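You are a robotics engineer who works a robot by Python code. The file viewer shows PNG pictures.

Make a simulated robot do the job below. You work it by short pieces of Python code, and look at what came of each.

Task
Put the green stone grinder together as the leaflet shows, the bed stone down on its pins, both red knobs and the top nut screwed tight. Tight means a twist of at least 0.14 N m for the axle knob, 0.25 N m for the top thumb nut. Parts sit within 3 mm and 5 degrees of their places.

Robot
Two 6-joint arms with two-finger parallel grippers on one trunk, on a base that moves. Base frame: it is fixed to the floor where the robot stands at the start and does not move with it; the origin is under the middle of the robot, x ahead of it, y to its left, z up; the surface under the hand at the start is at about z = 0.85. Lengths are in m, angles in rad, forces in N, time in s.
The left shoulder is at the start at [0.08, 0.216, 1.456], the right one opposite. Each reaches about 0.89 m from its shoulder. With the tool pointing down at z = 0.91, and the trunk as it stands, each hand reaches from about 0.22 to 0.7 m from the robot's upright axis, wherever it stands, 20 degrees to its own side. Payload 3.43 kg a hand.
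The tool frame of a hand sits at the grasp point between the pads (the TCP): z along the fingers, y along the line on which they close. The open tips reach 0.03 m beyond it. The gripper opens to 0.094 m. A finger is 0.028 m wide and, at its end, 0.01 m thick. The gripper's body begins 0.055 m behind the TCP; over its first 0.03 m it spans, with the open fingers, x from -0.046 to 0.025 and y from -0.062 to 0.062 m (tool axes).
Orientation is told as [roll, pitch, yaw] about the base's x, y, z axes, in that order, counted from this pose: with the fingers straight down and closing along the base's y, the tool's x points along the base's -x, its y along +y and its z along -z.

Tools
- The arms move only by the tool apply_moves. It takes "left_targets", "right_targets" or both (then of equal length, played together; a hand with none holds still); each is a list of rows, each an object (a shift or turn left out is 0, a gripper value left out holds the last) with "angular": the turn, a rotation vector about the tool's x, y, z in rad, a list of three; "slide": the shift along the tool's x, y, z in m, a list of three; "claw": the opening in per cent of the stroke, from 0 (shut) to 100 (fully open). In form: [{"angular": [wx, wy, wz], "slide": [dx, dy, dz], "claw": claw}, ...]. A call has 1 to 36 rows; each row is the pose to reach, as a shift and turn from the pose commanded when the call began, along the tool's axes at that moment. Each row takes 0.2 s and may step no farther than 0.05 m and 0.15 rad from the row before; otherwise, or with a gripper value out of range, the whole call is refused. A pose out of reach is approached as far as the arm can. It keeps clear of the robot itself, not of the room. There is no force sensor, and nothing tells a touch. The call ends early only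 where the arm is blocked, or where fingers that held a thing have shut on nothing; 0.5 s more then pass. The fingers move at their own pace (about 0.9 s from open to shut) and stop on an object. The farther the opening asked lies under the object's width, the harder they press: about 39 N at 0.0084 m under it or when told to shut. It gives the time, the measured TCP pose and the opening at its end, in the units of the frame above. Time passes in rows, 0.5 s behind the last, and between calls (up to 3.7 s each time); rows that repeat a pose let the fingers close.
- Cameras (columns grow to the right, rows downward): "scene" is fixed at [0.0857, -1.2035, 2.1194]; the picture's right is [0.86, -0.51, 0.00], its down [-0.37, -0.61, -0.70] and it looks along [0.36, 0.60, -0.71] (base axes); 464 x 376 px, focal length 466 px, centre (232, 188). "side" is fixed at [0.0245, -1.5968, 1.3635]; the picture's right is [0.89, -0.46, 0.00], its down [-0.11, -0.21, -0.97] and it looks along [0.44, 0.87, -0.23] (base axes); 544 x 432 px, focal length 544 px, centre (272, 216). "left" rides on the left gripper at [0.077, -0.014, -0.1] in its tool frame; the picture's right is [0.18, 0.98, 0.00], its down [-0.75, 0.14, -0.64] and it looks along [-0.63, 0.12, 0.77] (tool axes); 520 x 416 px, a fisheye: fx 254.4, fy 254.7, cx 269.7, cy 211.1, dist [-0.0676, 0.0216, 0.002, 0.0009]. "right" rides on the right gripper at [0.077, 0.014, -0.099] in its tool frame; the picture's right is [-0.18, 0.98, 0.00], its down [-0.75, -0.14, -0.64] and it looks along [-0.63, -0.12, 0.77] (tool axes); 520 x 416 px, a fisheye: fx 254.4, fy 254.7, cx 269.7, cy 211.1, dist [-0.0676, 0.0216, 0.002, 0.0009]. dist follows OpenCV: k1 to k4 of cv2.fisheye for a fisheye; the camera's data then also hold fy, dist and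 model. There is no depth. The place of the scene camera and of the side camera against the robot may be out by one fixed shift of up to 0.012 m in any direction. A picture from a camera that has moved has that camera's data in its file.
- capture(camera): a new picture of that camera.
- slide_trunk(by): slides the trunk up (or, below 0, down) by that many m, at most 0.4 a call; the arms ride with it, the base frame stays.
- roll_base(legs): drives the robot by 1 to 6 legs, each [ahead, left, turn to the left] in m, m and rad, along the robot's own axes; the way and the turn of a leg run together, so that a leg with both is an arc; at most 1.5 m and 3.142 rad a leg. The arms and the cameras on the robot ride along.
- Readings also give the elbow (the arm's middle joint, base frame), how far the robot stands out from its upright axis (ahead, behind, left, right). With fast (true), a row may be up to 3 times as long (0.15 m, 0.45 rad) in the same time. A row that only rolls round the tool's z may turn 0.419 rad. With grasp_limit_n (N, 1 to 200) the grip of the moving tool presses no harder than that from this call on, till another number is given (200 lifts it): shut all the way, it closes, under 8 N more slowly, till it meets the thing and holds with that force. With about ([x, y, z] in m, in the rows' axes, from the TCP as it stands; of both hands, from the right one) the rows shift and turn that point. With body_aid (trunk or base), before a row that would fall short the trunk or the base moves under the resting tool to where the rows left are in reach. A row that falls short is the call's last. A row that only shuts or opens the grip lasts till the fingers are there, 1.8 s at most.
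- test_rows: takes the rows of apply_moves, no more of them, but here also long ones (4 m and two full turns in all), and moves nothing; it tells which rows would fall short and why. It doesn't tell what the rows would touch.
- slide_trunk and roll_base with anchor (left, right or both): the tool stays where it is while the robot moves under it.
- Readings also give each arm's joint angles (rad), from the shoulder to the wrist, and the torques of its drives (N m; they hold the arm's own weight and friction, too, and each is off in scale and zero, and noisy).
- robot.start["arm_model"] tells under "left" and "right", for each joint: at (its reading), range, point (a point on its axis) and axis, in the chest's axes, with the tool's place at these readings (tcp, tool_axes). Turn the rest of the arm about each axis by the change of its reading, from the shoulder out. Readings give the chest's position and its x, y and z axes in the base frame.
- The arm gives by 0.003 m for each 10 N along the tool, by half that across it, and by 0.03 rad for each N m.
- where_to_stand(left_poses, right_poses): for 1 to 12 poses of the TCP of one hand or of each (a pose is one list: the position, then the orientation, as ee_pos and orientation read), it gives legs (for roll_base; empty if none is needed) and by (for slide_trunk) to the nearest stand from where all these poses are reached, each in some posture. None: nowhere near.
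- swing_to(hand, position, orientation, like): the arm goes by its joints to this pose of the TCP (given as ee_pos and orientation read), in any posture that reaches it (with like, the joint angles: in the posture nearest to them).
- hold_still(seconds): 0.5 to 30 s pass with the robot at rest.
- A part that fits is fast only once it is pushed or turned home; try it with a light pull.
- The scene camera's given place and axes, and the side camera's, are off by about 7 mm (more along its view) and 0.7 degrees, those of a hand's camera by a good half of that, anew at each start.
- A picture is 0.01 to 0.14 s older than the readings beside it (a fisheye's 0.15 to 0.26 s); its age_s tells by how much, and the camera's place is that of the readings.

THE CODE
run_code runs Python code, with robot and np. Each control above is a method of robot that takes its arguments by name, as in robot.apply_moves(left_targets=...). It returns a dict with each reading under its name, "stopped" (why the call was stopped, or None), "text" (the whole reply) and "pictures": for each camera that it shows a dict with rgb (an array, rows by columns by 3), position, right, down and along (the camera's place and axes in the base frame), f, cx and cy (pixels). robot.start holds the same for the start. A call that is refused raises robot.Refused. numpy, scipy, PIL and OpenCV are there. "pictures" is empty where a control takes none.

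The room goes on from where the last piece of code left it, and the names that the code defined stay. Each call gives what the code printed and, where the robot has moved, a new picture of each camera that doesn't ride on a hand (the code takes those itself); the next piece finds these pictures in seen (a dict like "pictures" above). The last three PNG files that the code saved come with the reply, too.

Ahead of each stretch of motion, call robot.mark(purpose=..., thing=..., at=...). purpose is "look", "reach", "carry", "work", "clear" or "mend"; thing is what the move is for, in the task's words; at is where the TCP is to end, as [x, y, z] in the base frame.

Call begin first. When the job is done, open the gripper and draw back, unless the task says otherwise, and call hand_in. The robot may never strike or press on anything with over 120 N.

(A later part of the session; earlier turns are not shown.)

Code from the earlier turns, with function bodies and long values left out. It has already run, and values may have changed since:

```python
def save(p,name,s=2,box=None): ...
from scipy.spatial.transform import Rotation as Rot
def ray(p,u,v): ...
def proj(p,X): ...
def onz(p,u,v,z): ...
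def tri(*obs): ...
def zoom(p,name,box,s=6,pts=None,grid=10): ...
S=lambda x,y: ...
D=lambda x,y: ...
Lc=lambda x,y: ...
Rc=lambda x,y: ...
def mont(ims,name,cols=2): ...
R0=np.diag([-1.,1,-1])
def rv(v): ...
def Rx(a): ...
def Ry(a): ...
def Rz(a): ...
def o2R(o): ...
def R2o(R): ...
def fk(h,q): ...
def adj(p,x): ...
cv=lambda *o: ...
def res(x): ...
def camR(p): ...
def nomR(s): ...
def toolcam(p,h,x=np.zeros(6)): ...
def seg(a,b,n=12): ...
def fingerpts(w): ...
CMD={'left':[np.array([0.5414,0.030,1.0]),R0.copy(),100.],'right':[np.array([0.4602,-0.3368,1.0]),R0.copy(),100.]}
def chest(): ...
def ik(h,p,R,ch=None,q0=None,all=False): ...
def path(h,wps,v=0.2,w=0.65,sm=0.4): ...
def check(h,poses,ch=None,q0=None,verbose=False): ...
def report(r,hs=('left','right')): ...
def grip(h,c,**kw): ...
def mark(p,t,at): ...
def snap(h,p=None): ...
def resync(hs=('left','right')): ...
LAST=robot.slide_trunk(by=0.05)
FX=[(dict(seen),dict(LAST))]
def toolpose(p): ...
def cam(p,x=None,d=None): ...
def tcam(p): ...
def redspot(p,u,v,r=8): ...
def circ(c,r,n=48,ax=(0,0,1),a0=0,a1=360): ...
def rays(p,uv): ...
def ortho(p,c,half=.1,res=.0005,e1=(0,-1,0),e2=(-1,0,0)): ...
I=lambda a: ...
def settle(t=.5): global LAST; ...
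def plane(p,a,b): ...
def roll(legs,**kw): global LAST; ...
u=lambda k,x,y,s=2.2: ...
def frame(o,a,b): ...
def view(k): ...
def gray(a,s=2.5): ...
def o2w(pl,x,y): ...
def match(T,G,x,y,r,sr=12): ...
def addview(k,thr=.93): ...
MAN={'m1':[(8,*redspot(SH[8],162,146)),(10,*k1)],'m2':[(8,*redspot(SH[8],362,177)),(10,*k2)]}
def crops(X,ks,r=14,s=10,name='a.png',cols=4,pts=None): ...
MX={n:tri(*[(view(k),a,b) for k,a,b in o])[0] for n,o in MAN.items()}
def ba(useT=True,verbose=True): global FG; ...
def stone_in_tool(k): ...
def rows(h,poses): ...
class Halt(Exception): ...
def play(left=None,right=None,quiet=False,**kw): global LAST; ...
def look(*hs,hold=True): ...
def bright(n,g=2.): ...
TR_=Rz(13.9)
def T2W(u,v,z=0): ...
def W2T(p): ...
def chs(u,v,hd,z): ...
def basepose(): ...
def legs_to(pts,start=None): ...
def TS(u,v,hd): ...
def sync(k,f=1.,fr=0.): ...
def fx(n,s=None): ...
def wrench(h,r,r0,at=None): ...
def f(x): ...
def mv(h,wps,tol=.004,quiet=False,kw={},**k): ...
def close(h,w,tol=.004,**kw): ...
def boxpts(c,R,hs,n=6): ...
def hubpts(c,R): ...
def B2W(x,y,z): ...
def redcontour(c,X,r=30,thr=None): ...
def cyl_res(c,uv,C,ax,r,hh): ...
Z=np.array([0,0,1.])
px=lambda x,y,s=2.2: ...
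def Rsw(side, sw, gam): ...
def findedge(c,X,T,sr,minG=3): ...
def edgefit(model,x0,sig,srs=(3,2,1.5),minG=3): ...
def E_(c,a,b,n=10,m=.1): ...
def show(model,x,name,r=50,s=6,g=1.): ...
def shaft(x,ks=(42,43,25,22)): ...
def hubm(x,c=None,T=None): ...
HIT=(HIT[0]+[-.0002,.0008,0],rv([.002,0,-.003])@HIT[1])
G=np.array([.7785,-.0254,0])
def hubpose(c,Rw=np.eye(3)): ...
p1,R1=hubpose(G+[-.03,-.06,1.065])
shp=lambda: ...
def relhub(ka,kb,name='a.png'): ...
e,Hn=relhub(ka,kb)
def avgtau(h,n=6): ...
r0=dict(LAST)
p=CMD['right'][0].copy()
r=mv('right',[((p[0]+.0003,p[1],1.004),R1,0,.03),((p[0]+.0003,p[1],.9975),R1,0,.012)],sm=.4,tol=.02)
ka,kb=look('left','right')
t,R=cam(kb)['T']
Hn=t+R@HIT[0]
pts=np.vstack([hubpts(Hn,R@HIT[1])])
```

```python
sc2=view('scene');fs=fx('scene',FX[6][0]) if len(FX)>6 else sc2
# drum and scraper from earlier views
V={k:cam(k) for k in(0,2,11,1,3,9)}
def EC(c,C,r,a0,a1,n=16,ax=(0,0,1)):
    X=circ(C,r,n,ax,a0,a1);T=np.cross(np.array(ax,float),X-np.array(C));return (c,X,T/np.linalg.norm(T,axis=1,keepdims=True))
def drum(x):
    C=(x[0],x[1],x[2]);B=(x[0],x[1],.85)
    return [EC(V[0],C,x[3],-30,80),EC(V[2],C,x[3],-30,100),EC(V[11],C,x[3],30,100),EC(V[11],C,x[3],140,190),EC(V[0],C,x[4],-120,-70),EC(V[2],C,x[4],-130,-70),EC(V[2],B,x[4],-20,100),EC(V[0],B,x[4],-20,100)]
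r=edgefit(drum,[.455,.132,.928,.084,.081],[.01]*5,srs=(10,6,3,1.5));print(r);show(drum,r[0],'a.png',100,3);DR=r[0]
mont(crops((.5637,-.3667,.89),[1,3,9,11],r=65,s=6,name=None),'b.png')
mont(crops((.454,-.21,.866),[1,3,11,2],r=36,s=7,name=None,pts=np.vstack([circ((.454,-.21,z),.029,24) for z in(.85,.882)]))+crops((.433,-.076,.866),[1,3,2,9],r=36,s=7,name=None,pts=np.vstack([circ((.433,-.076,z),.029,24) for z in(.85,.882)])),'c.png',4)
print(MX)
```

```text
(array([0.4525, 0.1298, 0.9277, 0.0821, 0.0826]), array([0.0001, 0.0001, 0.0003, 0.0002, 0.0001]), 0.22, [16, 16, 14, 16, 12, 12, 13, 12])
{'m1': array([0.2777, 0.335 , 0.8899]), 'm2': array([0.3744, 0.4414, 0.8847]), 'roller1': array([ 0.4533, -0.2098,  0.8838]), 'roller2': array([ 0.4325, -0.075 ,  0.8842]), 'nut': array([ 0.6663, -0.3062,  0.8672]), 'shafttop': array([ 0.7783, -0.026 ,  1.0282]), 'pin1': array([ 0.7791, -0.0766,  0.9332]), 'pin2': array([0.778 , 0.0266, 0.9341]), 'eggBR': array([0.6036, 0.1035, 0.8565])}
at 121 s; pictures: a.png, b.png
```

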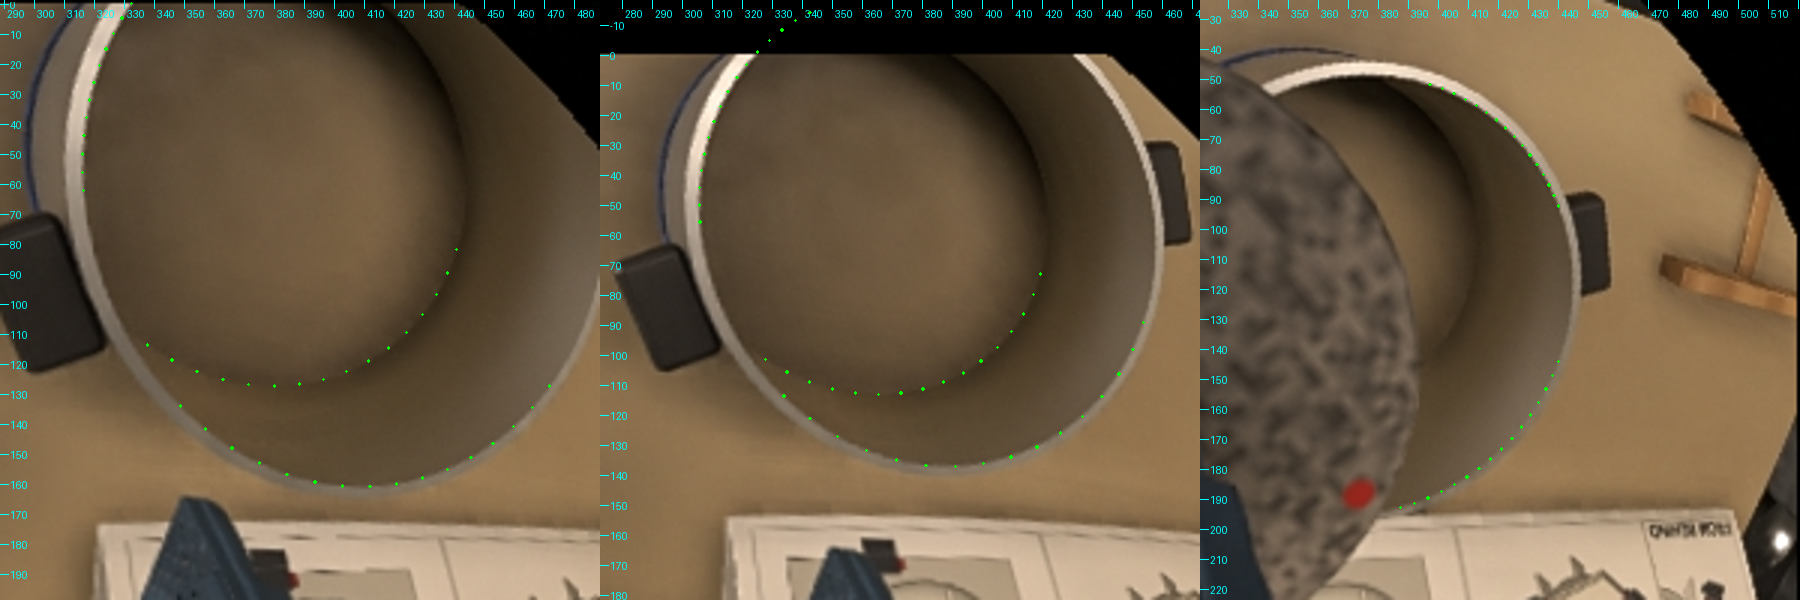

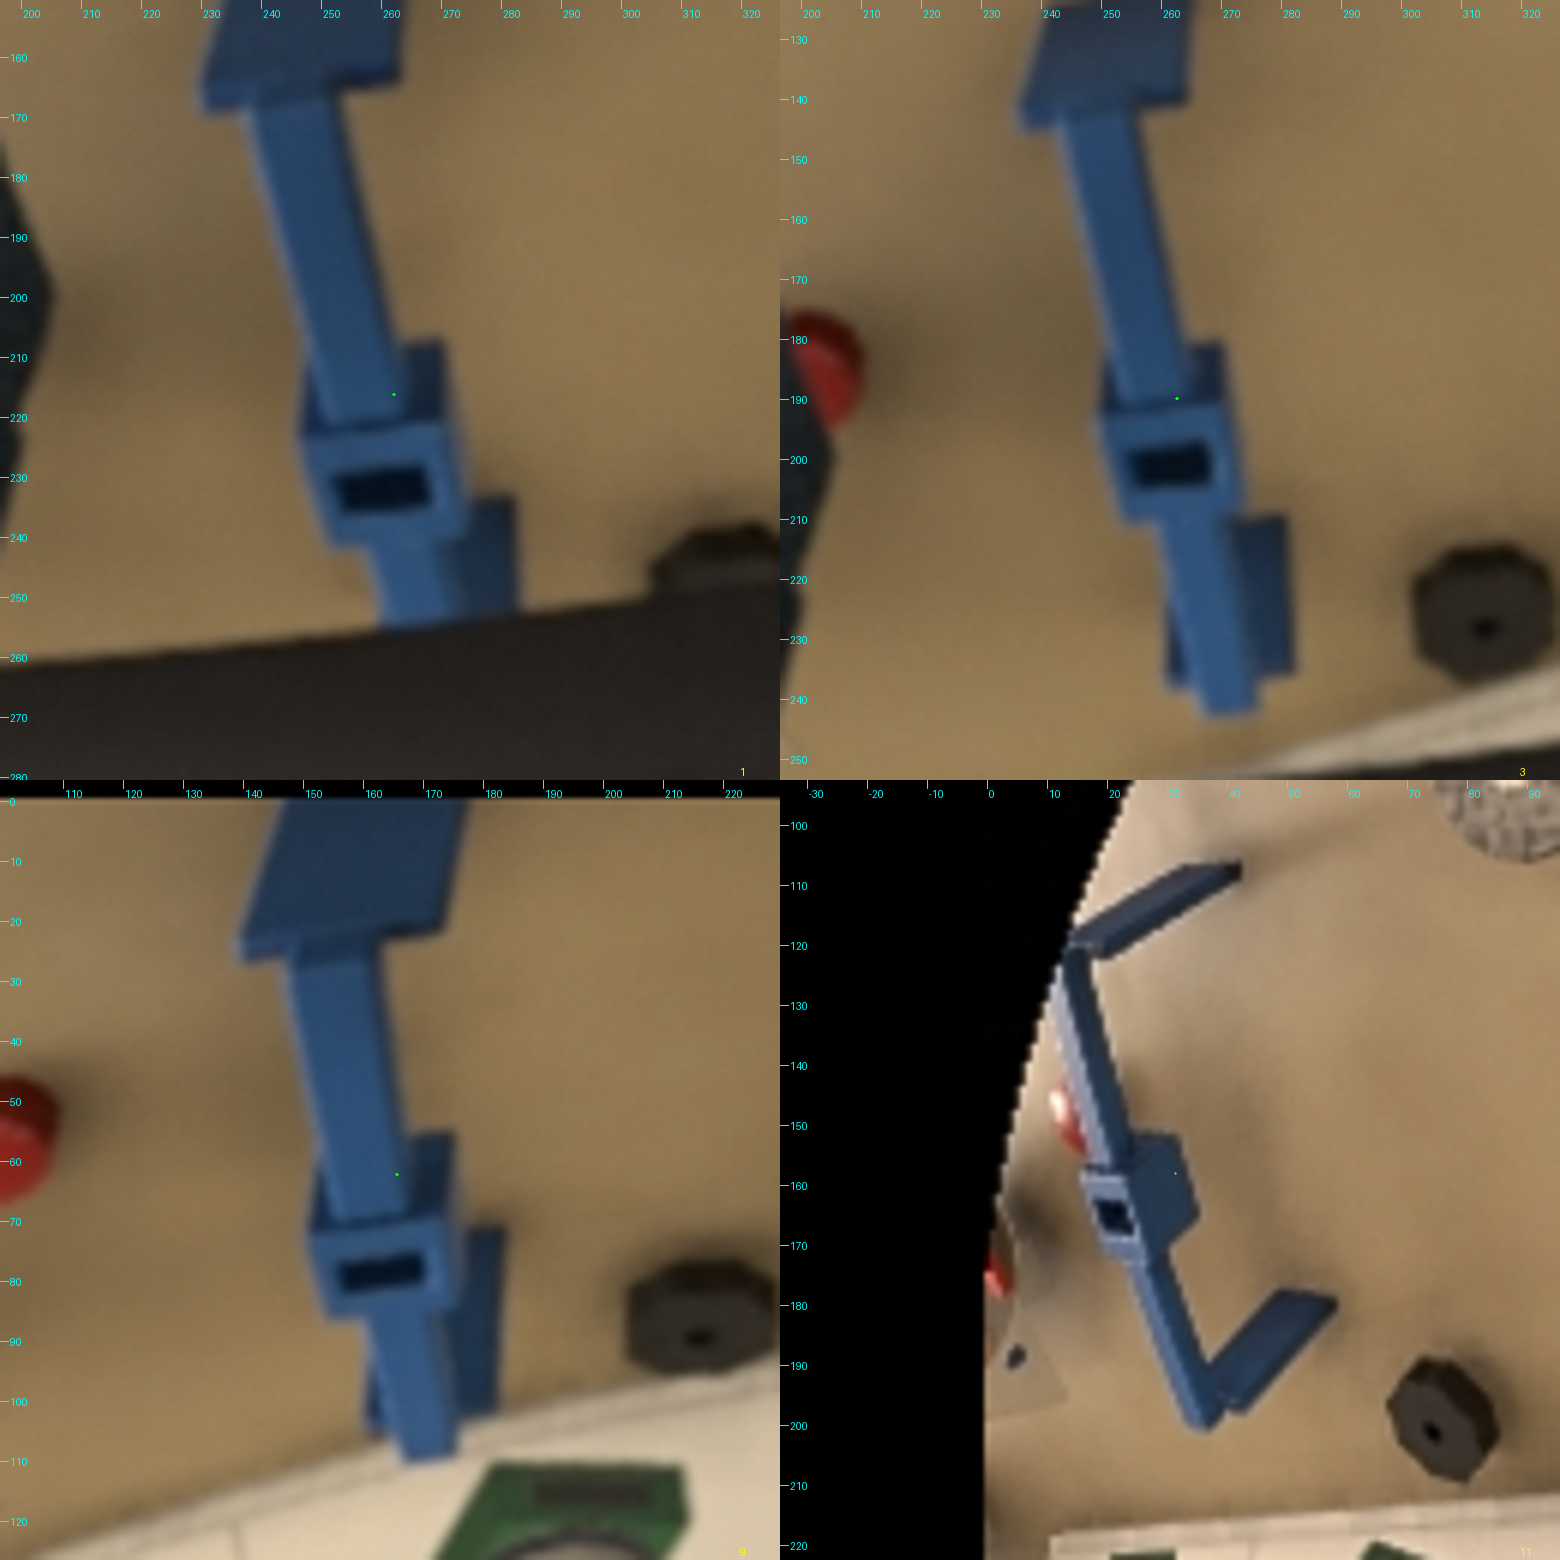

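```python
MAN['scraper']=[(1,260.4,231.7),(3,261.7,200.9),(9,162.8,78.5),(11,21,165)];ba(verbose=False);SCR=MX['scraper'];print(SCR)
print(tri((cam(3),271.6,242.7),(cam(9),171,110),(cam(11),35.3,200)),tri((cam(1),245.7,168),(cam(3),249.5,143.5),(cam(9),155.3,26.5)))
rp=lambda c:np.vstack([circ((c[0],c[1],z),.029,24) for z in(.85,.882)])
mont(crops((.454,-.21,.866),[1,3,11,2],r=36,s=6,name=None,pts=rp(MX['roller1']))+crops((.433,-.076,.866),[1,3,2,9],r=36,s=6,name=None,pts=rp(MX['roller2'])),'c.png',4)
def sbox(c,R,hs):
    c=np.array(c,float);hs=np.array(hs,float)
    def f(X):
        q=np.abs((X-c)@R)-hs;return np.linalg.norm(np.maximum(q,0),axis=1)+np.minimum(q.max(1),0)
    return f
def scyl(c,ax,r,hh,rin=0):
    c=np.array(c,float);ax=np.array(ax,float)
    def f(X):
        D=X-c;z=D@ax;rr=np.sqrt(np.maximum((D**2).sum(1)-z*z,0));a=rr-r if rin==0 else np.abs(rr-(r+rin)/2)-(r-rin)/2;b=np.abs(z)-hh
        return np.hypot(np.maximum(a,0),np.maximum(b,0))+np.minimum(np.maximum(a,b),0)
    return f
def scap(a,b,r):
    a=np.array(a,float);d=np.array(b,float)-a
    return lambda X:np.linalg.norm(X-a-np.clip((X-a)@d/(d@d),0,1)[:,None]*d,axis=1)-r
def leaflet(bl,n):
    Rl=Rz(13.9)@Ry(29.3);o=np.array(bl);S={n:sbox(o+Rl@[.002,-.21,.149],Rl,(.002,.21,.149)),n+'foot':sbox(o*[1,1,0]+TR_@[.095,-.21,.851],TR_,(.095,.21,.002))}
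    for i,v in enumerate((-.084,-.336)):
        b=sbox(o*[1,1,0]+TR_@[.095,v,.95],TR_,(.095,.002,.1));n1=Rl[:,0];n2=TR_@[.93,0,.37]
        S[n+'rib%d'%i]=lambda X,b=b,o=o,n1=n1,n2=n2:np.maximum(np.maximum(b(X),-(X-o)@n1),(X-o-TR_@[.19,0,0])@n2)
    return S
Y=np.array([0,1.,0]);G=np.array([.7785,-.0254,0]);AZ=.9745
SC={'table':sbox(T2W(.29,.75,.835),TR_,(.29,.75,.015)),**leaflet((.692,-.2445,.853),'gl'),**leaflet(np.array([.6036,.1035,.854])+TR_@[0,.42,0],'el'),
'base':sbox(G+[0,0,.885],np.eye(3),(.096,.096,.035)),'plate':scyl(G+[0,0,.924],Z,.089,.004),'stone':scyl(G+[0,0,.9365],Z,.08,.008),'hub':sbox(G+[0,0,.969],np.eye(3),(.0155,.0155,.024)),'shaft':sbox(G+[0,0,1.0],np.eye(3),(.005,.008,.013)),'stud':scyl(G+[0,0,1.02],Z,.003,.009),'axle':scyl(G+[0,0,AZ],Y,.005,.062),
'drum':scyl((DR[0],DR[1],.889),Z,.087,.039,.082),'handle':sbox((.503,.048,.916),Rz(30),(.018,.012,.006)),'roller1':scyl((*MX['roller1'][:2],.867),Z,.029,.017),'roller2':scyl((*MX['roller2'][:2],.867),Z,.029,.017),
'scraper':sbox((SCR[0],SCR[1],.883),Rz(-2),(.08,.014,.033)),'nut':scyl((.6663,-.306,.858),Z,.021,.009),'knob1':scyl((.5635,-.4614,.857),Z,.0145,.0075)}
print([onz(sc2,*q,.9) for q in((244,277),(270,253.5),(311,285.5),(285.5,311))],W2T(onz(cam(25),70,184,.852)),W2T(onz(cam(25),114,181,.852)),W2T(onz(cam(25),417,165,.852)),W2T(onz(cam(25),468,162,.852)),W2T((.692,-.2445,0)),W2T((.6036,.1035,0)))
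def gridbox(x,y,z,st=.008):
    g=np.array(np.meshgrid(*[np.linspace(a,b,max(2,int(np.ceil((b-a)/st))+1)) for a,b in(x,y,z)])).reshape(3,-1).T
    lo=np.array([x[0],y[0],z[0]]);hi=np.array([x[1],y[1],z[1]]);return g[(np.isclose(g,lo)|np.isclose(g,hi)).any(1)]
BODY={'body':(gridbox((-.025,.025),(-.063,.063),(-.112,-.055)),0),'motor':(gridbox((-.046,-.02),(-.04,.04),(-.125,-.068)),0),'cyl':(np.vstack([circ((0,0,z),.035,16) for z in np.linspace(-.17,-.11,6)]),0),'ball':(np.array([[0,0,-.205]]),.042)}
def parts(h,p,R,c,ch=None,q=None):
    w=c*.00094 if c>1 else c;s=-1 if h=='left' else 1
    F=np.vstack([gridbox((-.014,.014),(w/2,w/2+.01),(0,.03),.004),gridbox((-.014,.014),(w/2,w/2+.016),(-.055,0),.005)])
    D=dict(BODY);D['finger']=(np.vstack([F,F*[1,-1,1]]),0);D['cam']=(np.array([[.085,s*.015,-.108]]),.017);D['brk']=(seg((.03,0,-.122),(.08,s*.015,-.112),6),.005)
    D={k:(p+X@R.T,r) for k,(X,r) in D.items()}
    cp,cR=ch or chest()
    if q is None: q=ik(h,p,R,ch)[0]
    pts=fk(h,q)[2]@cR.T+cp
    D['fore']=(seg(pts[4],pts[5]*.8+pts[4]*.2,12),.042);D['elbow']=(seg(pts[3],pts[4],5),.048);D['upper']=(seg(pts[2],pts[3]*.75+pts[2]*.25,10),.055)
    return D
def selfsc(ch=None):
    cp,cR=ch or chest();o=cp*[1,1,0];S={}
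    for n,a,b in(('A',(.126,.135,.8),(.028,.15,1.3)),('B',(.127,.044,.8),(.028,-.03,1.3)),('D',(.079,-.137,.8),(.005,-.11,1.3)),('C',(.022,-.16,.8),(-.105,-.156,1.3))): S['rod'+n]=scap(o+cR@a,o+cR@b,.003)
    return S
def clear(h,poses,skip=(),w=None,ch=None,top=4,skipf=()):
    res={};S={**SC,**selfsc(ch)}
    for i,ps in enumerate(poses):
        for pn,(X,r) in parts(h,ps[0],ps[1],w if w is not None else ps[2],ch).items():
            for sn,f in S.items():
                if sn in skip or (pn=='finger' and sn in skipf): continue
                d=f(X).min()-r
                if d<res.get((pn,sn),(9,))[0]: res[(pn,sn)]=(d,i)
    return ', '.join('%s-%s %.0f@%d'%(k[0],k[1],v[0]*1e3,v[1]) for k,v in sorted(res.items(),key=lambda kv:kv[1][0])[:top])
Q0=np.array([0,.2,0,1.5,0,-1.7,0])
for n,azs in(('roller2',(110,120,130,140,150)),('roller1',(-80,-70,-60,-50,80,90))):
  for az in azs:
    for b in(45,50):
        R=Rz(az)@Ry(-b)@R0;p=np.r_[MX[n][:2],.869]-R[:,2]*.022;q,m=ik('right',p,R,None,Q0)
        print(n,az,b,np.round(q,2),round(m,2),round(ik('right',p+[0,0,.07],R,None,Q0)[1],2),clear('right',[(p,R,85)],skip=(n,'roller2'),top=5))
```

```text
[ 0.5604 -0.367   0.9172]
(array([ 0.636 , -0.3684,  0.9143]), [0.0004, 0.0003, 0.0006]) (array([ 0.4884, -0.3654,  0.9098]), [0.0002, 0.0001, 0.0003])
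[array([ 0.5365, -0.5223,  0.9   ]), array([ 0.655 , -0.4895,  0.9   ]), array([ 0.6947, -0.6517,  0.9   ]), array([ 0.5785, -0.6825,  0.9   ])] [0.47   0.5878 0.852 ] [0.4763 0.675  0.852 ] [0.4765 1.0392 0.852 ] [0.468  1.1272 0.852 ] [0.2853 0.6776 0.    ] [0.2831 1.0366 0.    ]
roller2 110 45 [-0.1  -0.33  0.    1.63  0.77 -1.5  -1.89] 0.51 0.36 cam-roller1 -0@0, finger-table 3@0, brk-roller1 18@0, cam-table 34@0, body-roller1 38@0
roller2 110 50 [-0.04 -0.31  0.    1.56  0.84 -1.54 -1.97] 0.46 0.32 cam-roller1 -14@0, finger-table 3@0, brk-roller1 5@0, cam-table 20@0, body-roller1 31@0
roller2 120 45 [-0.13 -0.26  0.    1.58  0.74 -1.61 -1.98] 0.4 0.24 finger-table 3@0, cam-roller1 5@0, brk-roller1 22@0, body-roller1 34@0, cam-table 34@0
roller2 120 50 [-0.08 -0.24  0.    1.5   0.8  -1.65 -2.04] 0.36 0.21 cam-roller1 -2@0, finger-table 3@0, brk-roller1 13@0, cam-table 20@0, body-roller1 27@0
roller2 130 45 [-0.17 -0.2   0.    1.52  0.69 -1.7  -2.07] 0.31 0.14 finger-table 3@0, cam-roller1 24@0, body-roller1 27@0, cam-table 34@0, brk-roller1 38@0
roller2 130 50 [-0.13 -0.16  0.    1.44  0.75 -1.74 -2.12] 0.27 0.11 finger-table 3@0, body-roller1 20@0, cam-table 20@0, cam-roller1 21@0, finger-roller1 32@0
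roller2 140 45 [-0.22 -0.13  0.    1.46  0.65 -1.78 -2.16] 0.23 0.05 finger-table 3@0, body-roller1 25@0, cam-table 34@0, finger-roller1 35@0, cam-roller1 46@0
roller2 140 50 [-0.19 -0.09  0.    1.37  0.7  -1.81 -2.21] 0.19 0.02 finger-table 3@0, body-roller1 18@0, cam-table 20@0, finger-roller1 30@0, brk-table 39@0
roller2 150 45 [-0.28 -0.07  0.    1.4   0.6  -1.85 -2.26] 0.16 -0.02 finger-table 3@0, body-roller1 27@0, cam-table 34@0, finger-roller1 36@0, brk-table 52@0
roller2 150 50 [-0.25 -0.03  0.    1.3   0.64 -1.88 -2.3 ] 0.13 -0.05 finger-table 3@0, cam-table 20@0, body-roller1 22@0, finger-roller1 32@0, brk-table 39@0
roller1 -80 45 [-0.89 -0.22  0.    1.54 -0.55 -1.89  2.34] 0.12 -0.06 finger-table 3@0, cam-table 34@0, elbow-rodD 40@0, fore-rodD 46@0, brk-table 52@0
roller1 -80 50 [-0.93 -0.18  0.    1.45 -0.59 -1.93  2.37] 0.08 -0.1 finger-table 3@0, cam-table 20@0, elbow-rodD 38@0, brk-table 39@0, fore-rodD 44@0
roller1 -70 45 [-0.97 -0.27  0.    1.58 -0.6  -1.83  2.26] 0.18 0.0 finger-table 3@0, cam-table 34@0, elbow-rodD 40@0, fore-rodD 41@0, brk-table 52@0
roller1 -70 50 [-1.01 -0.23  0.    1.5  -0.64 -1.87  2.3 ] 0.13 -0.04 finger-table 3@0, cam-table 20@0, elbow-rodD 35@0, fore-rodD 38@0, brk-table 39@0
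roller1 -60 45 [-1.04 -0.33  0.    1.63 -0.64 -1.76  2.19] 0.25 0.08 finger-table 3@0, cam-table 34@0, fore-rodD 36@0, elbow-rodD 49@0, brk-table 52@0
roller1 -60 50 [-1.1  -0.29  0.    1.55 -0.68 -1.81  2.24] 0.2 0.03 finger-table 3@0, cam-table 20@0, fore-rodD 32@0, brk-table 39@0, elbow-rodD 42@0
roller1 -50 45 [-1.12 -0.39  0.    1.67 -0.68 -1.68  2.12] 0.32 0.16 finger-table 3@0, fore-rodD 31@0, cam-table 34@0, brk-table 52@0, ball-rodB 53@0
roller1 -50 50 [-1.18 -0.36  0.    1.6  -0.73 -1.74  2.18] 0.27 0.11 finger-table 3@0, cam-table 20@0, fore-rodD 26@0, brk-table 39@0, ball-rodB 39@0
roller1 80 45 [ 0.7  -0.41  0.    1.68  0.69 -1.66 -2.1 ] 0.35 0.19 upper-rodD -17@0, elbow-rodD -10@0, finger-table 3@0, elbow-rodC 12@0, upper-rodC 31@0
roller1 80 50 [ 0.76 -0.38  0.    1.61  0.74 -1.71 -2.17] 0.29 0.14 elbow-rodD -17@0, upper-rodD -16@0, finger-table 3@0, cam-table 23@0, elbow-rodC 23@0
roller1 90 45 [ 0.63 -0.35  0.    1.64  0.65 -1.73 -2.17] 0.27 0.11 upper-rodD -2@0, elbow-rodD -2@0, finger-table 3@0, elbow-rodC 22@0, cam-scraper 25@0
roller1 90 50 [ 0.68 -0.32  0.    1.57  0.7  -1.79 -2.22] 0.22 0.06 elbow-rodD -2@0, upper-rodD 2@0, finger-table 3@0, cam-table 20@0, cam-scraper 25@0
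at 121 s; pictures: c.png
```

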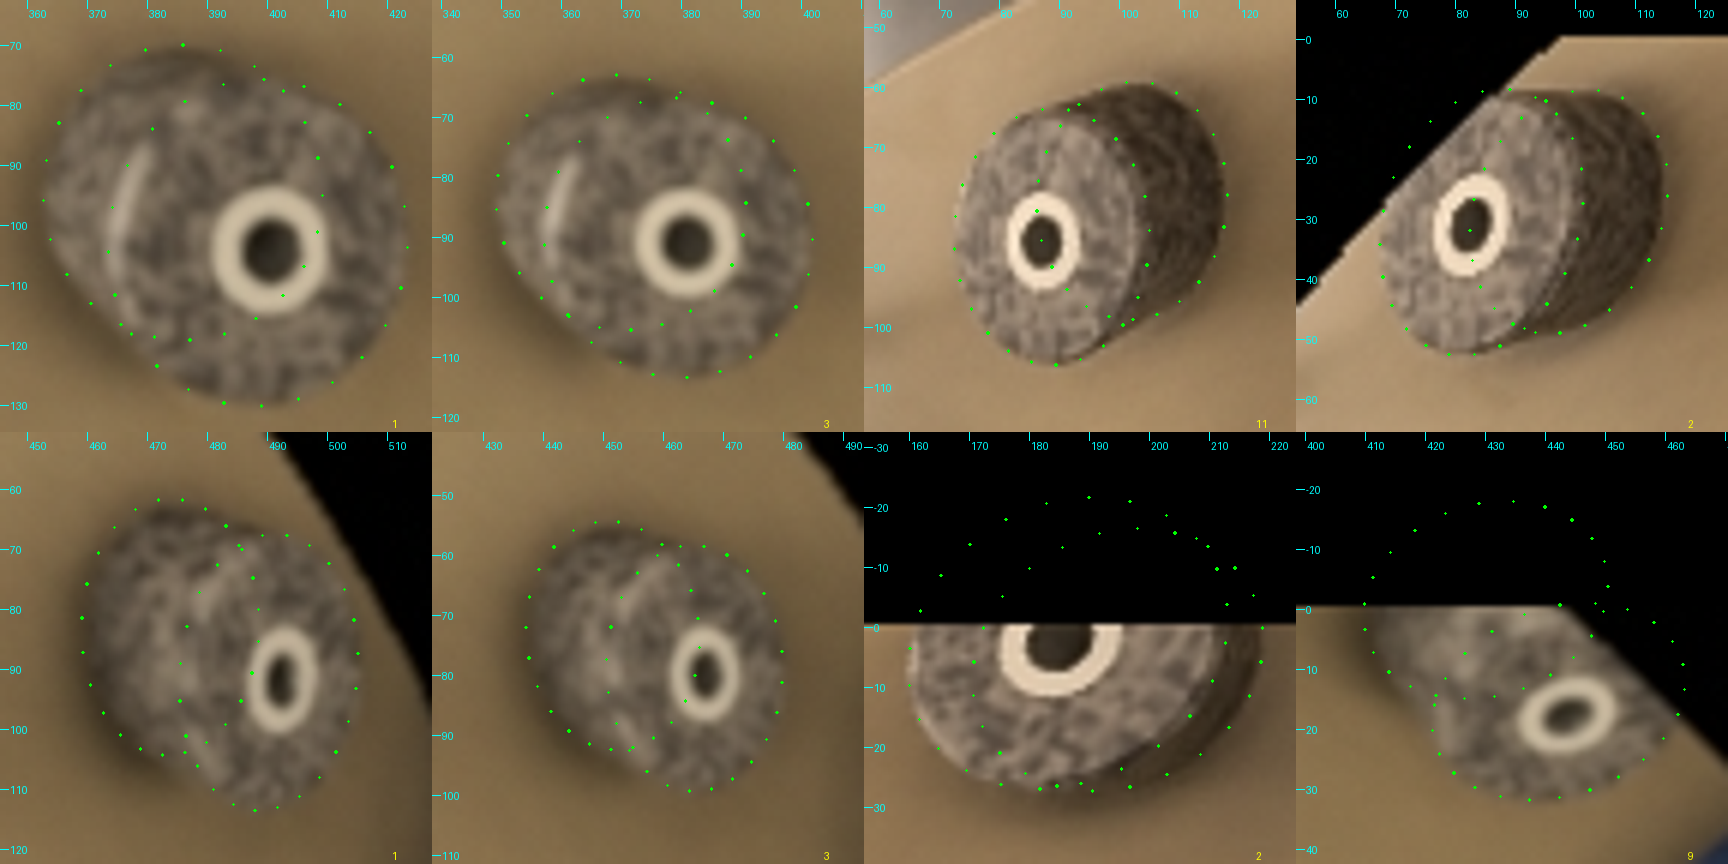

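```python
from scipy.spatial import cKDTree
SC['mould']=sbox((.616,-.586,.878),Rz(14.5),(.062,.085,.028))
def other(h):
    o='left' if h=='right' else 'right';D=parts(o,CMD[o][0],CMD[o][1],LAST[o+'_opening'],None,np.array(LAST[o+'_joint angles']))
    T=[(cKDTree(X),r) for X,r in D.values()];SC['other']=lambda X:np.min([t.query(X)[0]-r for t,r in T],axis=0)
other('right')
def Rroll(sw,lean): return Ry(sw)@Rz(-90)@Ry(lean)@R0
for side in(1,-1):
  for lean in(40,45):
    for sw in(0,-15,-25):
        R=Rroll(sw,lean);ps=[(G+[0,side*y-.003,AZ]-R[:,2]*.022,R,72) for y in(.083,.055,.033)]
        print(side,lean,sw,check('right',ps)[0],clear('right',ps))
R2g=Rz(131)@Ry(-47)@R0;C2=np.r_[MX['roller2'][:2],.8665]
mark('clear','hub with the two axles',(.70,-.04,1.05))
p=CMD['right'][0]
W=[(p+[0,0,.003],R1,50),(p+[-.045,0,.048],R1,60,.12),((.60,-.03,1.02),Rz(60)@Ry(-45)@R0,80),(C2+[0,0,.0035]-R2g[:,2]*.085,R2g,92)]
Q=path('right',W,sm=.5,w=.7);print(check('right',Q),len(Q),clear('right',Q[3:],top=6))
```

```text
1 40 0 0.232 motor-stud -1@0, body-stud -1@0, motor-shaft 5@0, body-shaft 6@0
1 40 -15 0.388 motor-stud -0@0, body-stud 2@0, finger-stone 4@1, motor-shaft 5@0
1 40 -25 0.46 finger-stone -2@1, motor-stud 1@0, body-stud 4@0, motor-shaft 6@0
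1 45 0 0.213 body-stud -1@0, motor-stud -1@0, body-shaft -0@0, motor-shaft 2@0
1 45 -15 0.355 body-shaft -0@0, motor-stud 0@0, body-stud 1@0, motor-shaft 3@0
1 45 -25 0.421 finger-stone -3@1, body-stud -0@0, motor-stud 1@0, body-shaft 1@0
-1 40 0 0.336 motor-gl -2@0, body-gl -0@0, cyl-gl 2@0, finger-stone 15@1
-1 40 -15 0.497 body-gl -1@0, motor-gl -0@0, finger-stone 4@1, finger-hub 17@2
-1 40 -25 0.573 finger-stone -2@1, motor-gl 3@0, body-gl 10@0, finger-plate 14@1
-1 45 0 0.303 motor-gl -2@0, cyl-gl -2@0, body-gl -0@0, finger-stone 14@1
-1 45 -15 0.449 body-gl -2@0, motor-gl -1@0, finger-stone 4@1, cyl-gl 17@0
-1 45 -25 0.518 finger-stone -3@1, motor-gl -0@0, body-gl 2@0, finger-plate 14@1
(np.float64(0.085), np.float64(0.21), array([-0.022 , -0.1488,  0.    ,  1.601 ,  0.6836, -1.9222, -2.1106])) 24 finger-hub 7@0, finger-shaft 15@0, finger-axle 18@0, finger-stud 22@0, finger-roller2 33@18, finger-stone 37@0
at 121 s; pictures: none, as the robot has not moved
```

```python
BODY['motor']=(gridbox((-.046,-.02),(-.04,.04),(-.125,-.062)),0)
def Rca(az,b): return Rz(az+180)@Ry(b)@R0   # camera above, pointing to azimuth az
for n,azs in(('roller1',(65,75,85)),('roller2',(90,100,110,120))):
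  for az in azs:
    R=Rca(az,68);p=np.r_[MX[n][:2],.872]-R[:,2]*.022;q,m=ik('right',p,R,None,Q0)
    print(n,az,np.round(q,2),round(m,2),round(ik('right',p+[0,0,.09],R,None,Q0)[1],2),clear('right',[(p,R,85),(p+[0,0,.06],R,85)],skip=(n,'roller1'),top=5))
for side in(1,-1):
    for sw in(0,-8):
        R=Rsw(side,sw,-22);ps=[(G+[0,side*(y-.0055),AZ]-R[:,2]*.022,R,72) for y in np.linspace(.09,.032,8)]
        print(side,sw,check('right',ps,q0=Q0),clear('right',ps))
```

```text
roller1 65 [ 1.09 -0.35  0.    1.38  0.92 -1.82  0.83] 0.19 0.03 elbow-rodD -42@1, upper-rodD -40@1, finger-table 6@0, motor-table 11@0, fore-rodD 19@1
roller1 75 [ 0.97 -0.28  0.    1.33  0.89 -1.87  0.82] 0.14 -0.03 elbow-rodD -33@1, upper-rodD -21@1, body-scraper 0@0, finger-table 6@0, motor-table 11@0
roller1 85 [ 0.86 -0.21  0.    1.27  0.85 -1.92  0.79] 0.09 -0.09 elbow-rodD -6@1, motor-scraper -0@0, upper-rodD 1@1, body-scraper 3@0, finger-table 6@0
roller2 90 [ 0.22 -0.37  0.    1.39  1.16 -1.5   1.01] 0.51 0.4 elbow-rodC -12@1, finger-table 6@0, upper-rodC 10@1, motor-table 11@0, upper-rodD 26@0
roller2 100 [ 0.18 -0.28  0.    1.33  1.1  -1.61  0.98] 0.4 0.27 finger-table 6@0, motor-table 11@0, elbow-rodC 14@1, body-table 28@0, upper-rodD 30@1
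roller2 110 [ 0.12 -0.2   0.    1.26  1.04 -1.7   0.95] 0.3 0.16 finger-table 6@0, motor-table 11@0, body-table 28@0, upper-rodD 36@1, cyl-table 39@0
roller2 120 [ 0.05 -0.11  0.    1.18  0.98 -1.79  0.9 ] 0.22 0.06 finger-table 6@0, motor-table 11@0, body-table 28@0, cyl-table 39@0, upper-rodD 44@1
1 0 (np.float64(0.225), np.float64(1.16), array([-0.2735,  0.5175,  0.    ,  1.0927,  0.3619, -1.4818, -1.2375])) body-stud 8@4, finger-stone 17@1, finger-hub 18@6, body-shaft 24@3
1 -8 (np.float64(0.333), np.float64(1.16), array([-0.2931,  0.425 ,  0.    ,  1.2361,  0.314 , -1.4007, -1.2489])) body-stud 8@4, finger-stone 11@1, finger-hub 16@7, body-shaft 23@3
-1 0 (np.float64(0.105), np.float64(1.99), array([-0.4648,  0.7313,  0.    ,  0.7152, -0.3295, -1.6452,  2.1126])) body-stud 8@4, finger-stone 17@1, finger-hub 18@6, body-shaft 24@3
-1 -8 (np.float64(0.209), np.float64(2.04), array([-0.4916,  0.614 ,  0.    ,  0.9213, -0.3971, -1.6282,  2.1539])) body-stud 8@4, finger-stone 11@1, finger-hub 16@7, body-shaft 23@3
at 121 s; pictures: none, as the robot has not moved
```

```python
def minclear(h,poses,skip=(),ch=None,ign=('finger-table','motor-table')):
    s=clear(h,poses,skip=skip,ch=ch,top=6).split(', ');s=[x for x in s if x.split()[0] not in ign];return s[0]
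for n,skip in(('roller1',()),('roller2',()),('roller1',('roller2',))):
  for b in(63,68):
    o=[]
    for az in range(-90,180,10):
        R=Rca(az,b);p=np.r_[MX[n][:2],.872]-R[:,2]*.022;q,m=max(ik('right',p,R,all=True),key=lambda s:s[1] if s[0][5]<0 else -9);m2=ik('right',p+[0,0,.04],R,None,q)[1]
        if min(m,m2)>0: o.append('%d:(%.2f) %s'%(az,min(m,m2),minclear('right',[(p,R,85),(p+[0,0,.04],R,85)],skip=(n,)+skip)))
    print(n,skip,b,'; '.join(o),'\n')
```

```text
roller1 () 63 -50:(0.05) motor-roller2 2@0; -40:(0.11) fore-rodD 4@0; -30:(0.18) fore-rodD -8@0; -20:(0.24) fore-rodD -20@0; -10:(0.09) ball-rodD -37@0; 30:(0.21) elbow-rodB -4@1; 40:(0.29) elbow-rodB -33@1; 50:(0.26) elbow-rodD -37@1; 60:(0.20) upper-rodD -46@1; 70:(0.14) elbow-rodD -43@1; 80:(0.07) elbow-rodD -20@1; 90:(0.01) motor-scraper -11@0 

roller1 () 68 -50:(0.01) body-roller2 -1@0; -40:(0.07) body-roller2 -1@0; -30:(0.13) fore-rodD -13@0; -20:(0.17) fore-rodD -28@0; -10:(0.01) ball-rodD -41@1; 30:(0.08) fore-rodD 13@0; 40:(0.20) elbow-rodB -19@1; 50:(0.19) elbow-rodD -29@1; 60:(0.14) elbow-rodD -42@1; 70:(0.09) elbow-rodD -39@1; 80:(0.03) elbow-rodD -12@1 

roller2 () 63 -40:(0.00) fore-rodB -33@0; -30:(0.08) fore-rodB -38@1; -20:(0.16) fore-rodB -26@1; -10:(0.16) fore-rodD -21@0; 0:(0.11) fore-rodD -28@0; 10:(0.07) fore-rodD -34@0; 20:(0.06) fore-rodD -34@0; 30:(0.12) ball-rodD -34@0; 40:(0.34) ball-rodD -3@0; 50:(0.02) body-roller1 11@0; 60:(0.46) body-roller1 4@0; 70:(0.52) upper-rodC -12@1; 80:(0.61) elbow-rodC -20@1; 90:(0.52) elbow-rodC -8@1; 100:(0.39) motor-roller1 -4@0; 110:(0.27) motor-roller1 -5@0; 120:(0.17) motor-roller1 -8@0; 130:(0.09) motor-roller1 2@0; 140:(0.01) body-roller1 5@0 

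roller2 () 68 -30:(0.05) fore-rodB -35@1; -20:(0.13) fore-rodB -17@1; -10:(0.13) fore-rodD -26@0; 0:(0.07) fore-rodD -32@0; 10:(0.02) fore-rodD -40@0; 30:(0.03) ball-rodD -41@0; 40:(0.22) ball-rodD -5@0; 60:(0.47) body-roller1 -1@0; 70:(0.55) elbow-rodC -25@1; 80:(0.61) elbow-rodC -27@1; 90:(0.46) motor-roller1 -11@0; 100:(0.34) motor-roller1 -11@0; 110:(0.23) motor-roller1 -12@0; 120:(0.14) motor-roller1 -14@0; 130:(0.06) body-roller1 -1@0 

roller1 ('roller2',) 63 -50:(0.05) ball-rodB 10@0; -40:(0.11) fore-rodD 4@0; -30:(0.18) fore-rodD -8@0; -20:(0.24) fore-rodD -20@0; -10:(0.09) ball-rodD -37@0; 30:(0.21) elbow-rodB -4@1; 40:(0.29) elbow-rodB -33@1; 50:(0.26) elbow-rodD -37@1; 60:(0.20) upper-rodD -46@1; 70:(0.14) elbow-rodD -43@1; 80:(0.07) elbow-rodD -20@1; 90:(0.01) motor-scraper -11@0 

roller1 ('roller2',) 68 -50:(0.01) ball-rodB 0@0; -40:(0.07) fore-rodD -0@0; -30:(0.13) fore-rodD -13@0; -20:(0.17) fore-rodD -28@0; -10:(0.01) ball-rodD -41@1; 30:(0.08) fore-rodD 13@0; 40:(0.20) elbow-rodB -19@1; 50:(0.19) elbow-rodD -29@1; 60:(0.14) elbow-rodD -42@1; 70:(0.09) elbow-rodD -39@1; 80:(0.03) elbow-rodD -12@1
at 121 s; pictures: none, as the robot has not moved
```

```python
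def handclear(h,p,R,c,skip):
    D=parts(h,p,R,c,None,Q0);m=9
    for pn in('body','motor','cyl','ball','finger','cam','brk'):
        X,r=D[pn]
        for sn,f in SC.items():
            if sn in skip or sn=='other' or (sn=='table' and pn in('finger','motor')): continue
            m=min(m,f(X).min()-r)
    return m
def armok(h,p,R,ch,S):
    q,m=max(ik(h,p,R,ch,all=True),key=lambda s:s[1] if s[0][5]<0 else -9)
    if m<0.02: return m,-1
    pts=fk(h,q)[2]@ch[1].T+ch[0];d=9
    X=np.vstack([seg(pts[4],pts[5],8),seg(pts[3],pts[4],3),seg(pts[2],pts[3]*.75+pts[2]*.25,6),p-R[:,2]*.13,p+R@[0,.03,-.09],p+R@[0,-.03,-.09]]);r=np.r_[[.042]*8,[.048]*3,[.055]*6,[.04]*3]
    rad=np.hypot(*(pts[5]-pts[1])[:2])
    return min(m,abs(q[5])-.3,(rad-.08)*5),min((f(X)-r).min() for f in S.values())
AZS={}
for n,skip in(('roller1',()),('roller2',()),('roller1',('roller2',)),('roller2',('roller1',))):
    AZS[n,skip]=[az for az in range(-180,180,10) if handclear('right',np.r_[MX[n][:2],.872]-Rca(az,66)[:,2]*.022,Rca(az,66),85,(n,)+skip)>.008];print(n,skip,AZS[n,skip])
out=[]
for u_ in(-.16,-.2,-.26,-.32):
 for v_ in(.7,.8,.9,1.0,1.1,1.2):
  for hd_ in(-10,10,30):
    ch=chs(u_,v_,hd_,1.505);S=selfsc(ch)
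    pl=min(ik('right',G+[0,s_*y,AZ]-Rsw(s_,-10,-24)[:,2]*.022,Rsw(s_,-10,-24),ch,Q0)[1] for s_ in(1,-1) for y in(.027,.08));row=[]
    for key,azs in AZS.items():
        best=(-1,None)
        for az in azs:
            R=Rca(az,66);p=np.r_[MX[key[0]][:2],.872]-R[:,2]*.022;m,d=armok('right',p+[0,0,.04],R,ch,S)
            if m<.02: continue
            m2,d2=armok('right',p,R,ch,S)
            if m2>.02 and min(d,d2)>best[0]: best=(round(float(min(d,d2)),3),az)
        row.append(best)
    if (row[0][0]>.01 and row[3][0]>.01) or (row[1][0]>.01 and row[2][0]>.01) or (pl>0 and max(row[0][0],row[1][0])>.01): print(u_,v_,hd_,'place',round(pl,2),row)
```

```text
roller1 () [-180, -170, -160, -150, -140, -130, -30, -20, -10, 0, 10, 20, 30, 40, 50, 60, 70, 150, 160, 170]
roller2 () [-180, -170, -160, -40, -30, -20, -10, 0, 10, 20, 30, 40, 50, 150, 160, 170]
roller1 ('roller2',) [-180, -170, -160, -150, -140, -130, -120, -110, -100, -90, -80, -70, -60, -50, -40, -30, -20, -10, 0, 10, 20, 30, 40, 50, 60, 70, 150, 160, 170]
roller2 ('roller1',) [-180, -170, -160, -40, -30, -20, -10, 0, 10, 20, 30, 40, 50, 60, 70, 80, 90, 100, 110, 120, 130, 140, 150, 160, 170]
-0.16 0.7 -10 place -0.44 [(0.082, 160), (-0.014, 30), (0.082, 160), (0.073, 140)]
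-0.16 0.7 10 place -0.11 [(0.075, 170), (0.088, 160), (0.075, 170), (0.088, 160)]
-0.16 0.7 30 place 0.11 [(0.05, 170), (0.097, -180), (0.05, 170), (0.097, -180)]
-0.16 0.8 -10 place -0.16 [(0.071, 150), (0.079, 150), (0.071, 150), (0.079, 150)]
-0.16 0.8 10 place 0.17 [(-0.032, 0), (0.094, -180), (-0.032, 0), (0.094, -180)]
-0.16 0.8 30 place 0.1 [(-1, None), (0.073, -180), (-1, None), (0.073, -180)]
-0.16 0.9 -10 place 0.06 [(-0.023, -20), (0.086, 160), (-0.023, -20), (0.086, 160)]
-0.16 0.9 10 place 0.2 [(-1, None), (0.052, 150), (-1, None), (0.052, 150)]
-0.16 1.1 -10 place 0.32 [(0.028, 60), (-0.006, -30), (0.053, -90), (0.006, 90)]
-0.16 1.2 -10 place 0.34 [(0.084, 50), (0.02, -40), (0.084, 50), (0.024, 70)]
-0.16 1.2 10 place 0.38 [(0.083, -140), (-1, None), (0.083, -140), (-1, None)]
-0.16 1.2 30 place 0.28 [(0.104, -160), (-1, None), (0.104, -160), (-1, None)]
-0.2 0.7 -10 place -0.58 [(0.088, 150), (-0.031, 30), (0.088, 150), (0.075, 130)]
-0.2 0.7 10 place -0.24 [(0.092, 170), (0.09, 150), (0.092, 170), (0.09, 150)]
-0.2 0.7 30 place 0.11 [(0.051, 160), (0.099, 170), (0.051, 160), (0.099, 170)]
-0.2 0.8 -10 place -0.31 [(0.09, 150), (-0.022, 50), (0.09, 150), (0.083, 140)]
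-0.2 0.8 10 place 0.03 [(-0.021, 0), (0.1, 170), (-0.021, 0), (0.1, 170)]
-0.2 0.8 30 place 0.16 [(-1, None), (0.079, 170), (-1, None), (0.079, 170)]
-0.2 0.9 10 place 0.25 [(-0.014, 70), (0.068, 150), (-0.014, 70), (0.068, 150)]
-0.2 1.0 -10 place 0.07 [(0.011, -30), (-0.009, -40), (0.029, -60), (0.077, 130)]
-0.2 1.1 -10 place 0.15 [(0.062, 70), (0.018, -40), (0.062, 70), (0.051, 100)]
-0.2 1.1 10 place 0.36 [(-1, None), (0.015, 50), (0.054, -70), (0.015, 50)]
-0.2 1.2 -10 place 0.17 [(0.118, 70), (0.037, -40), (0.118, 70), (0.064, 80)]
-0.2 1.2 10 place 0.44 [(0.087, -130), (0.022, 50), (0.087, -130), (0.022, 50)]
-0.2 1.2 30 place 0.34 [(0.105, -150), (-1, None), (0.105, -150), (-1, None)]
-0.26 0.7 -10 place -0.8 [(0.023, 50), (-0.001, 50), (0.023, 50), (0.069, 110)]
-0.26 0.7 10 place -0.45 [(0.107, 160), (0.019, 50), (0.107, 160), (0.086, 130)]
-0.26 0.7 30 place -0.09 [(0.065, 150), (0.11, 160), (0.065, 150), (0.11, 160)]
-0.26 0.8 -10 place -0.54 [(0.052, 60), (0.022, 50), (0.052, 60), (0.093, 130)]
-0.26 0.8 10 place -0.19 [(0.025, -30), (0.103, 150), (0.025, -30), (0.103, 150)]
-0.26 0.8 30 place 0.16 [(0.016, -10), (0.106, 170), (0.016, -10), (0.106, 170)]
-0.26 0.9 -10 place -0.34 [(0.036, 40), (0.026, 40), (0.042, -60), (0.095, 130)]
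-0.26 0.9 10 place 0.02 [(0.026, -30), (0.098, 150), (0.028, -40), (0.098, 150)]
-0.26 0.9 30 place 0.28 [(-1, None), (0.026, -20), (-1, None), (0.026, 130)]
-0.26 1.0 -10 place -0.19 [(0.043, 0), (0.04, 50), (0.059, -80), (0.104, 130)]
-0.26 1.0 10 place 0.16 [(0.034, -30), (0.033, -40), (0.053, -70), (0.058, 120)]
-0.26 1.0 30 place 0.33 [(-1, None), (0.023, -20), (0.054, -60), (0.023, -20)]
-0.26 1.1 -10 place -0.11 [(0.083, 70), (0.045, 10), (0.087, -100), (0.099, 110)]
-0.26 1.1 10 place 0.23 [(0.056, 60), (0.04, -40), (0.06, -100), (0.04, -40)]
-0.26 1.1 30 place 0.4 [(-1, None), (0.042, -40), (0.057, -120), (0.042, -40)]
-0.26 1.2 -10 place -0.09 [(0.13, 70), (0.05, -20), (0.13, 70), (0.118, 100)]
-0.26 1.2 10 place 0.22 [(0.115, -130), (0.051, -40), (0.115, -130), (0.055, 70)]
-0.26 1.2 30 place 0.38 [(0.115, -140), (-1, None), (0.115, -140), (-1, None)]
-0.32 0.7 -10 place -1.02 [(0.05, 70), (0.032, 50), (0.05, 70), (0.079, 100)]
-0.32 0.7 10 place -0.67 [(0.05, 70), (0.037, 50), (0.05, 70), (0.094, 120)]
-0.32 0.7 30 place -0.31 [(0.099, 150), (0.058, 0), (0.099, 150), (0.105, 140)]
-0.32 0.8 -10 place -0.78 [(0.053, 70), (0.027, 40), (0.053, 70), (0.089, 110)]
-0.32 0.8 10 place -0.42 [(0.041, -30), (0.042, 50), (0.061, -50), (0.101, 130)]
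-0.32 0.8 30 place -0.07 [(0.043, -30), (0.108, 150), (0.05, -40), (0.108, 150)]
-0.32 0.9 -10 place -0.59 [(0.048, 20), (0.033, 30), (0.063, -60), (0.107, 120)]
-0.32 0.9 10 place -0.23 [(0.04, -20), (0.059, -40), (0.057, -60), (0.114, 140)]
-0.32 0.9 30 place 0.1 [(0.047, -30), (0.055, -40), (0.051, -50), (0.073, 130)]
-0.32 1.0 -10 place -0.45 [(0.055, 70), (0.044, -40), (0.084, -80), (0.103, 110)]
-0.32 1.0 10 place -0.1 [(0.051, -30), (0.047, -40), (0.067, -80), (0.109, 130)]
-0.32 1.0 30 place 0.21 [(0.045, 70), (0.049, -40), (0.046, -70), (0.049, -40)]
-0.32 1.1 -10 place -0.37 [(0.101, 70), (0.053, 10), (0.101, 70), (0.109, 100)]
-0.32 1.1 10 place -0.03 [(0.091, 70), (0.05, 0), (0.105, -110), (0.088, 100)]
-0.32 1.1 30 place 0.24 [(-1, None), (0.055, -40), (0.097, -120), (0.055, -40)]
-0.32 1.2 -10 place -0.36 [(0.126, 60), (0.053, -40), (0.126, 60), (0.124, 90)]
-0.32 1.2 10 place -0.04 [(0.121, 60), (0.044, -40), (0.121, 60), (0.111, 90)]
-0.32 1.2 30 place 0.15 [(0.127, -130), (-0.045, -40), (0.127, -130), (0.085, 70)]
at 121 s; pictures: none, as the robot has not moved
```

```python
ch2=chs(-.2,1.13,-6,1.5055);cp,cR=chest()
def to_now(p,R): return cp+cR@ch2[1].T@(p-ch2[0]),cR@ch2[1].T@R
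R1g=Rca(62,66);C1=np.r_[MX['roller1'][:2],.8665]
pg1=C1+[0,0,.0055]-R1g[:,2]*.022
pn,Rn=to_now(pg1-R1g[:,2]*.04+[0,0,.085],Rca(50,55));Rn=Rot.from_matrix(Rn).as_matrix();print(pn)
p=CMD['right'][0]
W=[(p+[0,0,.003],R1,50),(p+[-.045,0,.048],R1,60,.12),((.62,-.2,1.04),Rz(-55)@Ry(-10)@R0,80),(pn,Rn,92)]
Q=path('right',W,sm=.5,w=.7);print(check('right',Q,verbose=True),len(Q),clear('right',Q[3:],top=6))
print(ik('right',pg1,R1g,ch2,Q0),clear('right',[(pg1,R1g,90)],ch=ch2),ik('left',*CMD['left'][:2],ch2),clear('left',[CMD['left']],ch=ch2,skip=('other',)))
```

```text
[ 0.4751 -0.411   0.9825]
[ 0.7529 -0.0264  0.9978] [-0.5534  0.1333  0.      1.5245 -0.5025 -1.034   0.7441] 0.701
[ 0.7529 -0.0264  0.9986] [-0.5534  0.1332  0.      1.5271 -0.5017 -1.0363  0.7427] 0.704
[ 0.75   -0.0264  1.0026] [-0.5577  0.1263  0.      1.5483 -0.5003 -1.0509  0.739 ] 0.726
[ 0.7409 -0.0264  1.0124] [-0.5711  0.1059  0.      1.6042 -0.4991 -1.0884  0.733 ] 0.786
[ 0.7259 -0.0267  1.0273] [-0.5939  0.0752  0.      1.6888 -0.4998 -1.1477  0.7277] 0.859
[ 0.711  -0.0329  1.039 ] [-0.6075  0.0485  0.      1.7662 -0.4959 -1.2242  0.744 ] 0.783
[ 0.6981 -0.0468  1.0443] [-0.6015  0.0295  0.      1.8256 -0.4813 -1.3148  0.7864] 0.692
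[ 0.6871 -0.0674  1.0442] [-0.573   0.017   0.      1.8686 -0.4524 -1.4145  0.8472] 0.593
[ 0.6764 -0.0887  1.0435] [-0.5348  0.0069  0.      1.9061 -0.4173 -1.5108  0.9064] 0.496
[ 0.6656 -0.11    1.0429] [-0.4886 -0.0017  0.      1.9394 -0.3776 -1.6023  0.9623] 0.405
[ 0.6548 -0.1313  1.0422] [-0.4344 -0.0089  0.      1.968  -0.3342 -1.689   1.0152] 0.318
[ 0.644  -0.1525  1.0415] [-0.3724 -0.0146  0.      1.9915 -0.2876 -1.7711  1.0654] 0.236
[ 0.6332 -0.1738  1.0408] [-0.3029 -0.0189  0.      2.0095 -0.2386 -1.8485  1.113 ] 0.159
[ 0.6223 -0.1941  1.0392] [-0.2241 -0.0335  0.      2.0315 -0.1771 -1.899   1.1601] 0.108
[ 0.611  -0.2127  1.0362] [-0.1338 -0.0659  0.      2.063  -0.0966 -1.9096  1.205 ] 0.098
[ 0.5995 -0.2299  1.0318] [-0.0298 -0.1142  0.      2.0994  0.0015 -1.8829  1.2405] 0.124
[ 0.5879 -0.2468  1.0272] [ 0.086  -0.1625  0.      2.1266  0.1037 -1.8491  1.2609] 0.158
[ 0.5763 -0.2637  1.0226] [ 0.2121 -0.2053  0.      2.1407  0.2063 -1.8195  1.2661] 0.188
[ 0.5647 -0.2805  1.018 ] [ 0.3472 -0.2406  0.      2.1413  0.3082 -1.799   1.258 ] 0.208
[ 0.5531 -0.2974  1.0134] [ 0.4885 -0.2666  0.      2.1283  0.4073 -1.7915  1.2409] 0.216
[ 0.5415 -0.3143  1.0088] [ 0.6326 -0.2823  0.      2.102   0.5012 -1.7982  1.2203] 0.209
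[ 0.5299 -0.3312  1.0042] [ 0.7755 -0.2874  0.      2.0633  0.5878 -1.8182  1.2019] 0.189
[ 0.5183 -0.348   0.9996] [ 0.9138 -0.2825  0.      2.0132  0.6658 -1.8479  1.1904] 0.159
[ 0.5067 -0.3649  0.995 ] [ 1.0445 -0.2689  0.      1.9533  0.7349 -1.8831  1.1886] 0.124
[ 0.4951 -0.3818  0.9904] [ 1.1661 -0.248   0.      1.8847  0.7959 -1.9194  1.1977] 0.088
[ 0.4844 -0.3975  0.9862] [ 1.2703 -0.2234  0.      1.8146  0.8463 -1.9512  1.2159] 0.056
[ 0.4776 -0.4073  0.9835] [ 1.3313 -0.2058  0.      1.7678  0.8754 -1.9691  1.2317] 0.038
[ 0.4751 -0.411   0.9825] [ 1.3533 -0.1989  0.      1.7498  0.8859 -1.9754  1.2384] 0.032
(np.float64(0.032), np.float64(0.14), array([ 1.3533, -0.1989,  0.    ,  1.7498,  0.8859, -1.9754,  1.2384])) 28 elbow-rodD -4@19, upper-rodD 3@19, finger-hub 7@0, finger-shaft 15@0, finger-axle 18@0, finger-stud 23@0
(array([ 1.2421, -0.0044,  0.    ,  1.0977,  0.8904, -1.8562,  0.8568]), np.float64(0.1508852200247588)) finger-table 6@0, finger-roller1 13@0, motor-table 14@0, body-scraper 27@0 (array([-0.5994, -0.0879,  0.    ,  2.0139, -0.2361, -1.2671,  0.3458]), np.float64(0.5517019846065119)) upper-rodA 18@0, elbow-rodA 19@0, fore-rodA 67@0, finger-el 81@0
at 121 s; pictures: none, as the robot has not moved
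```

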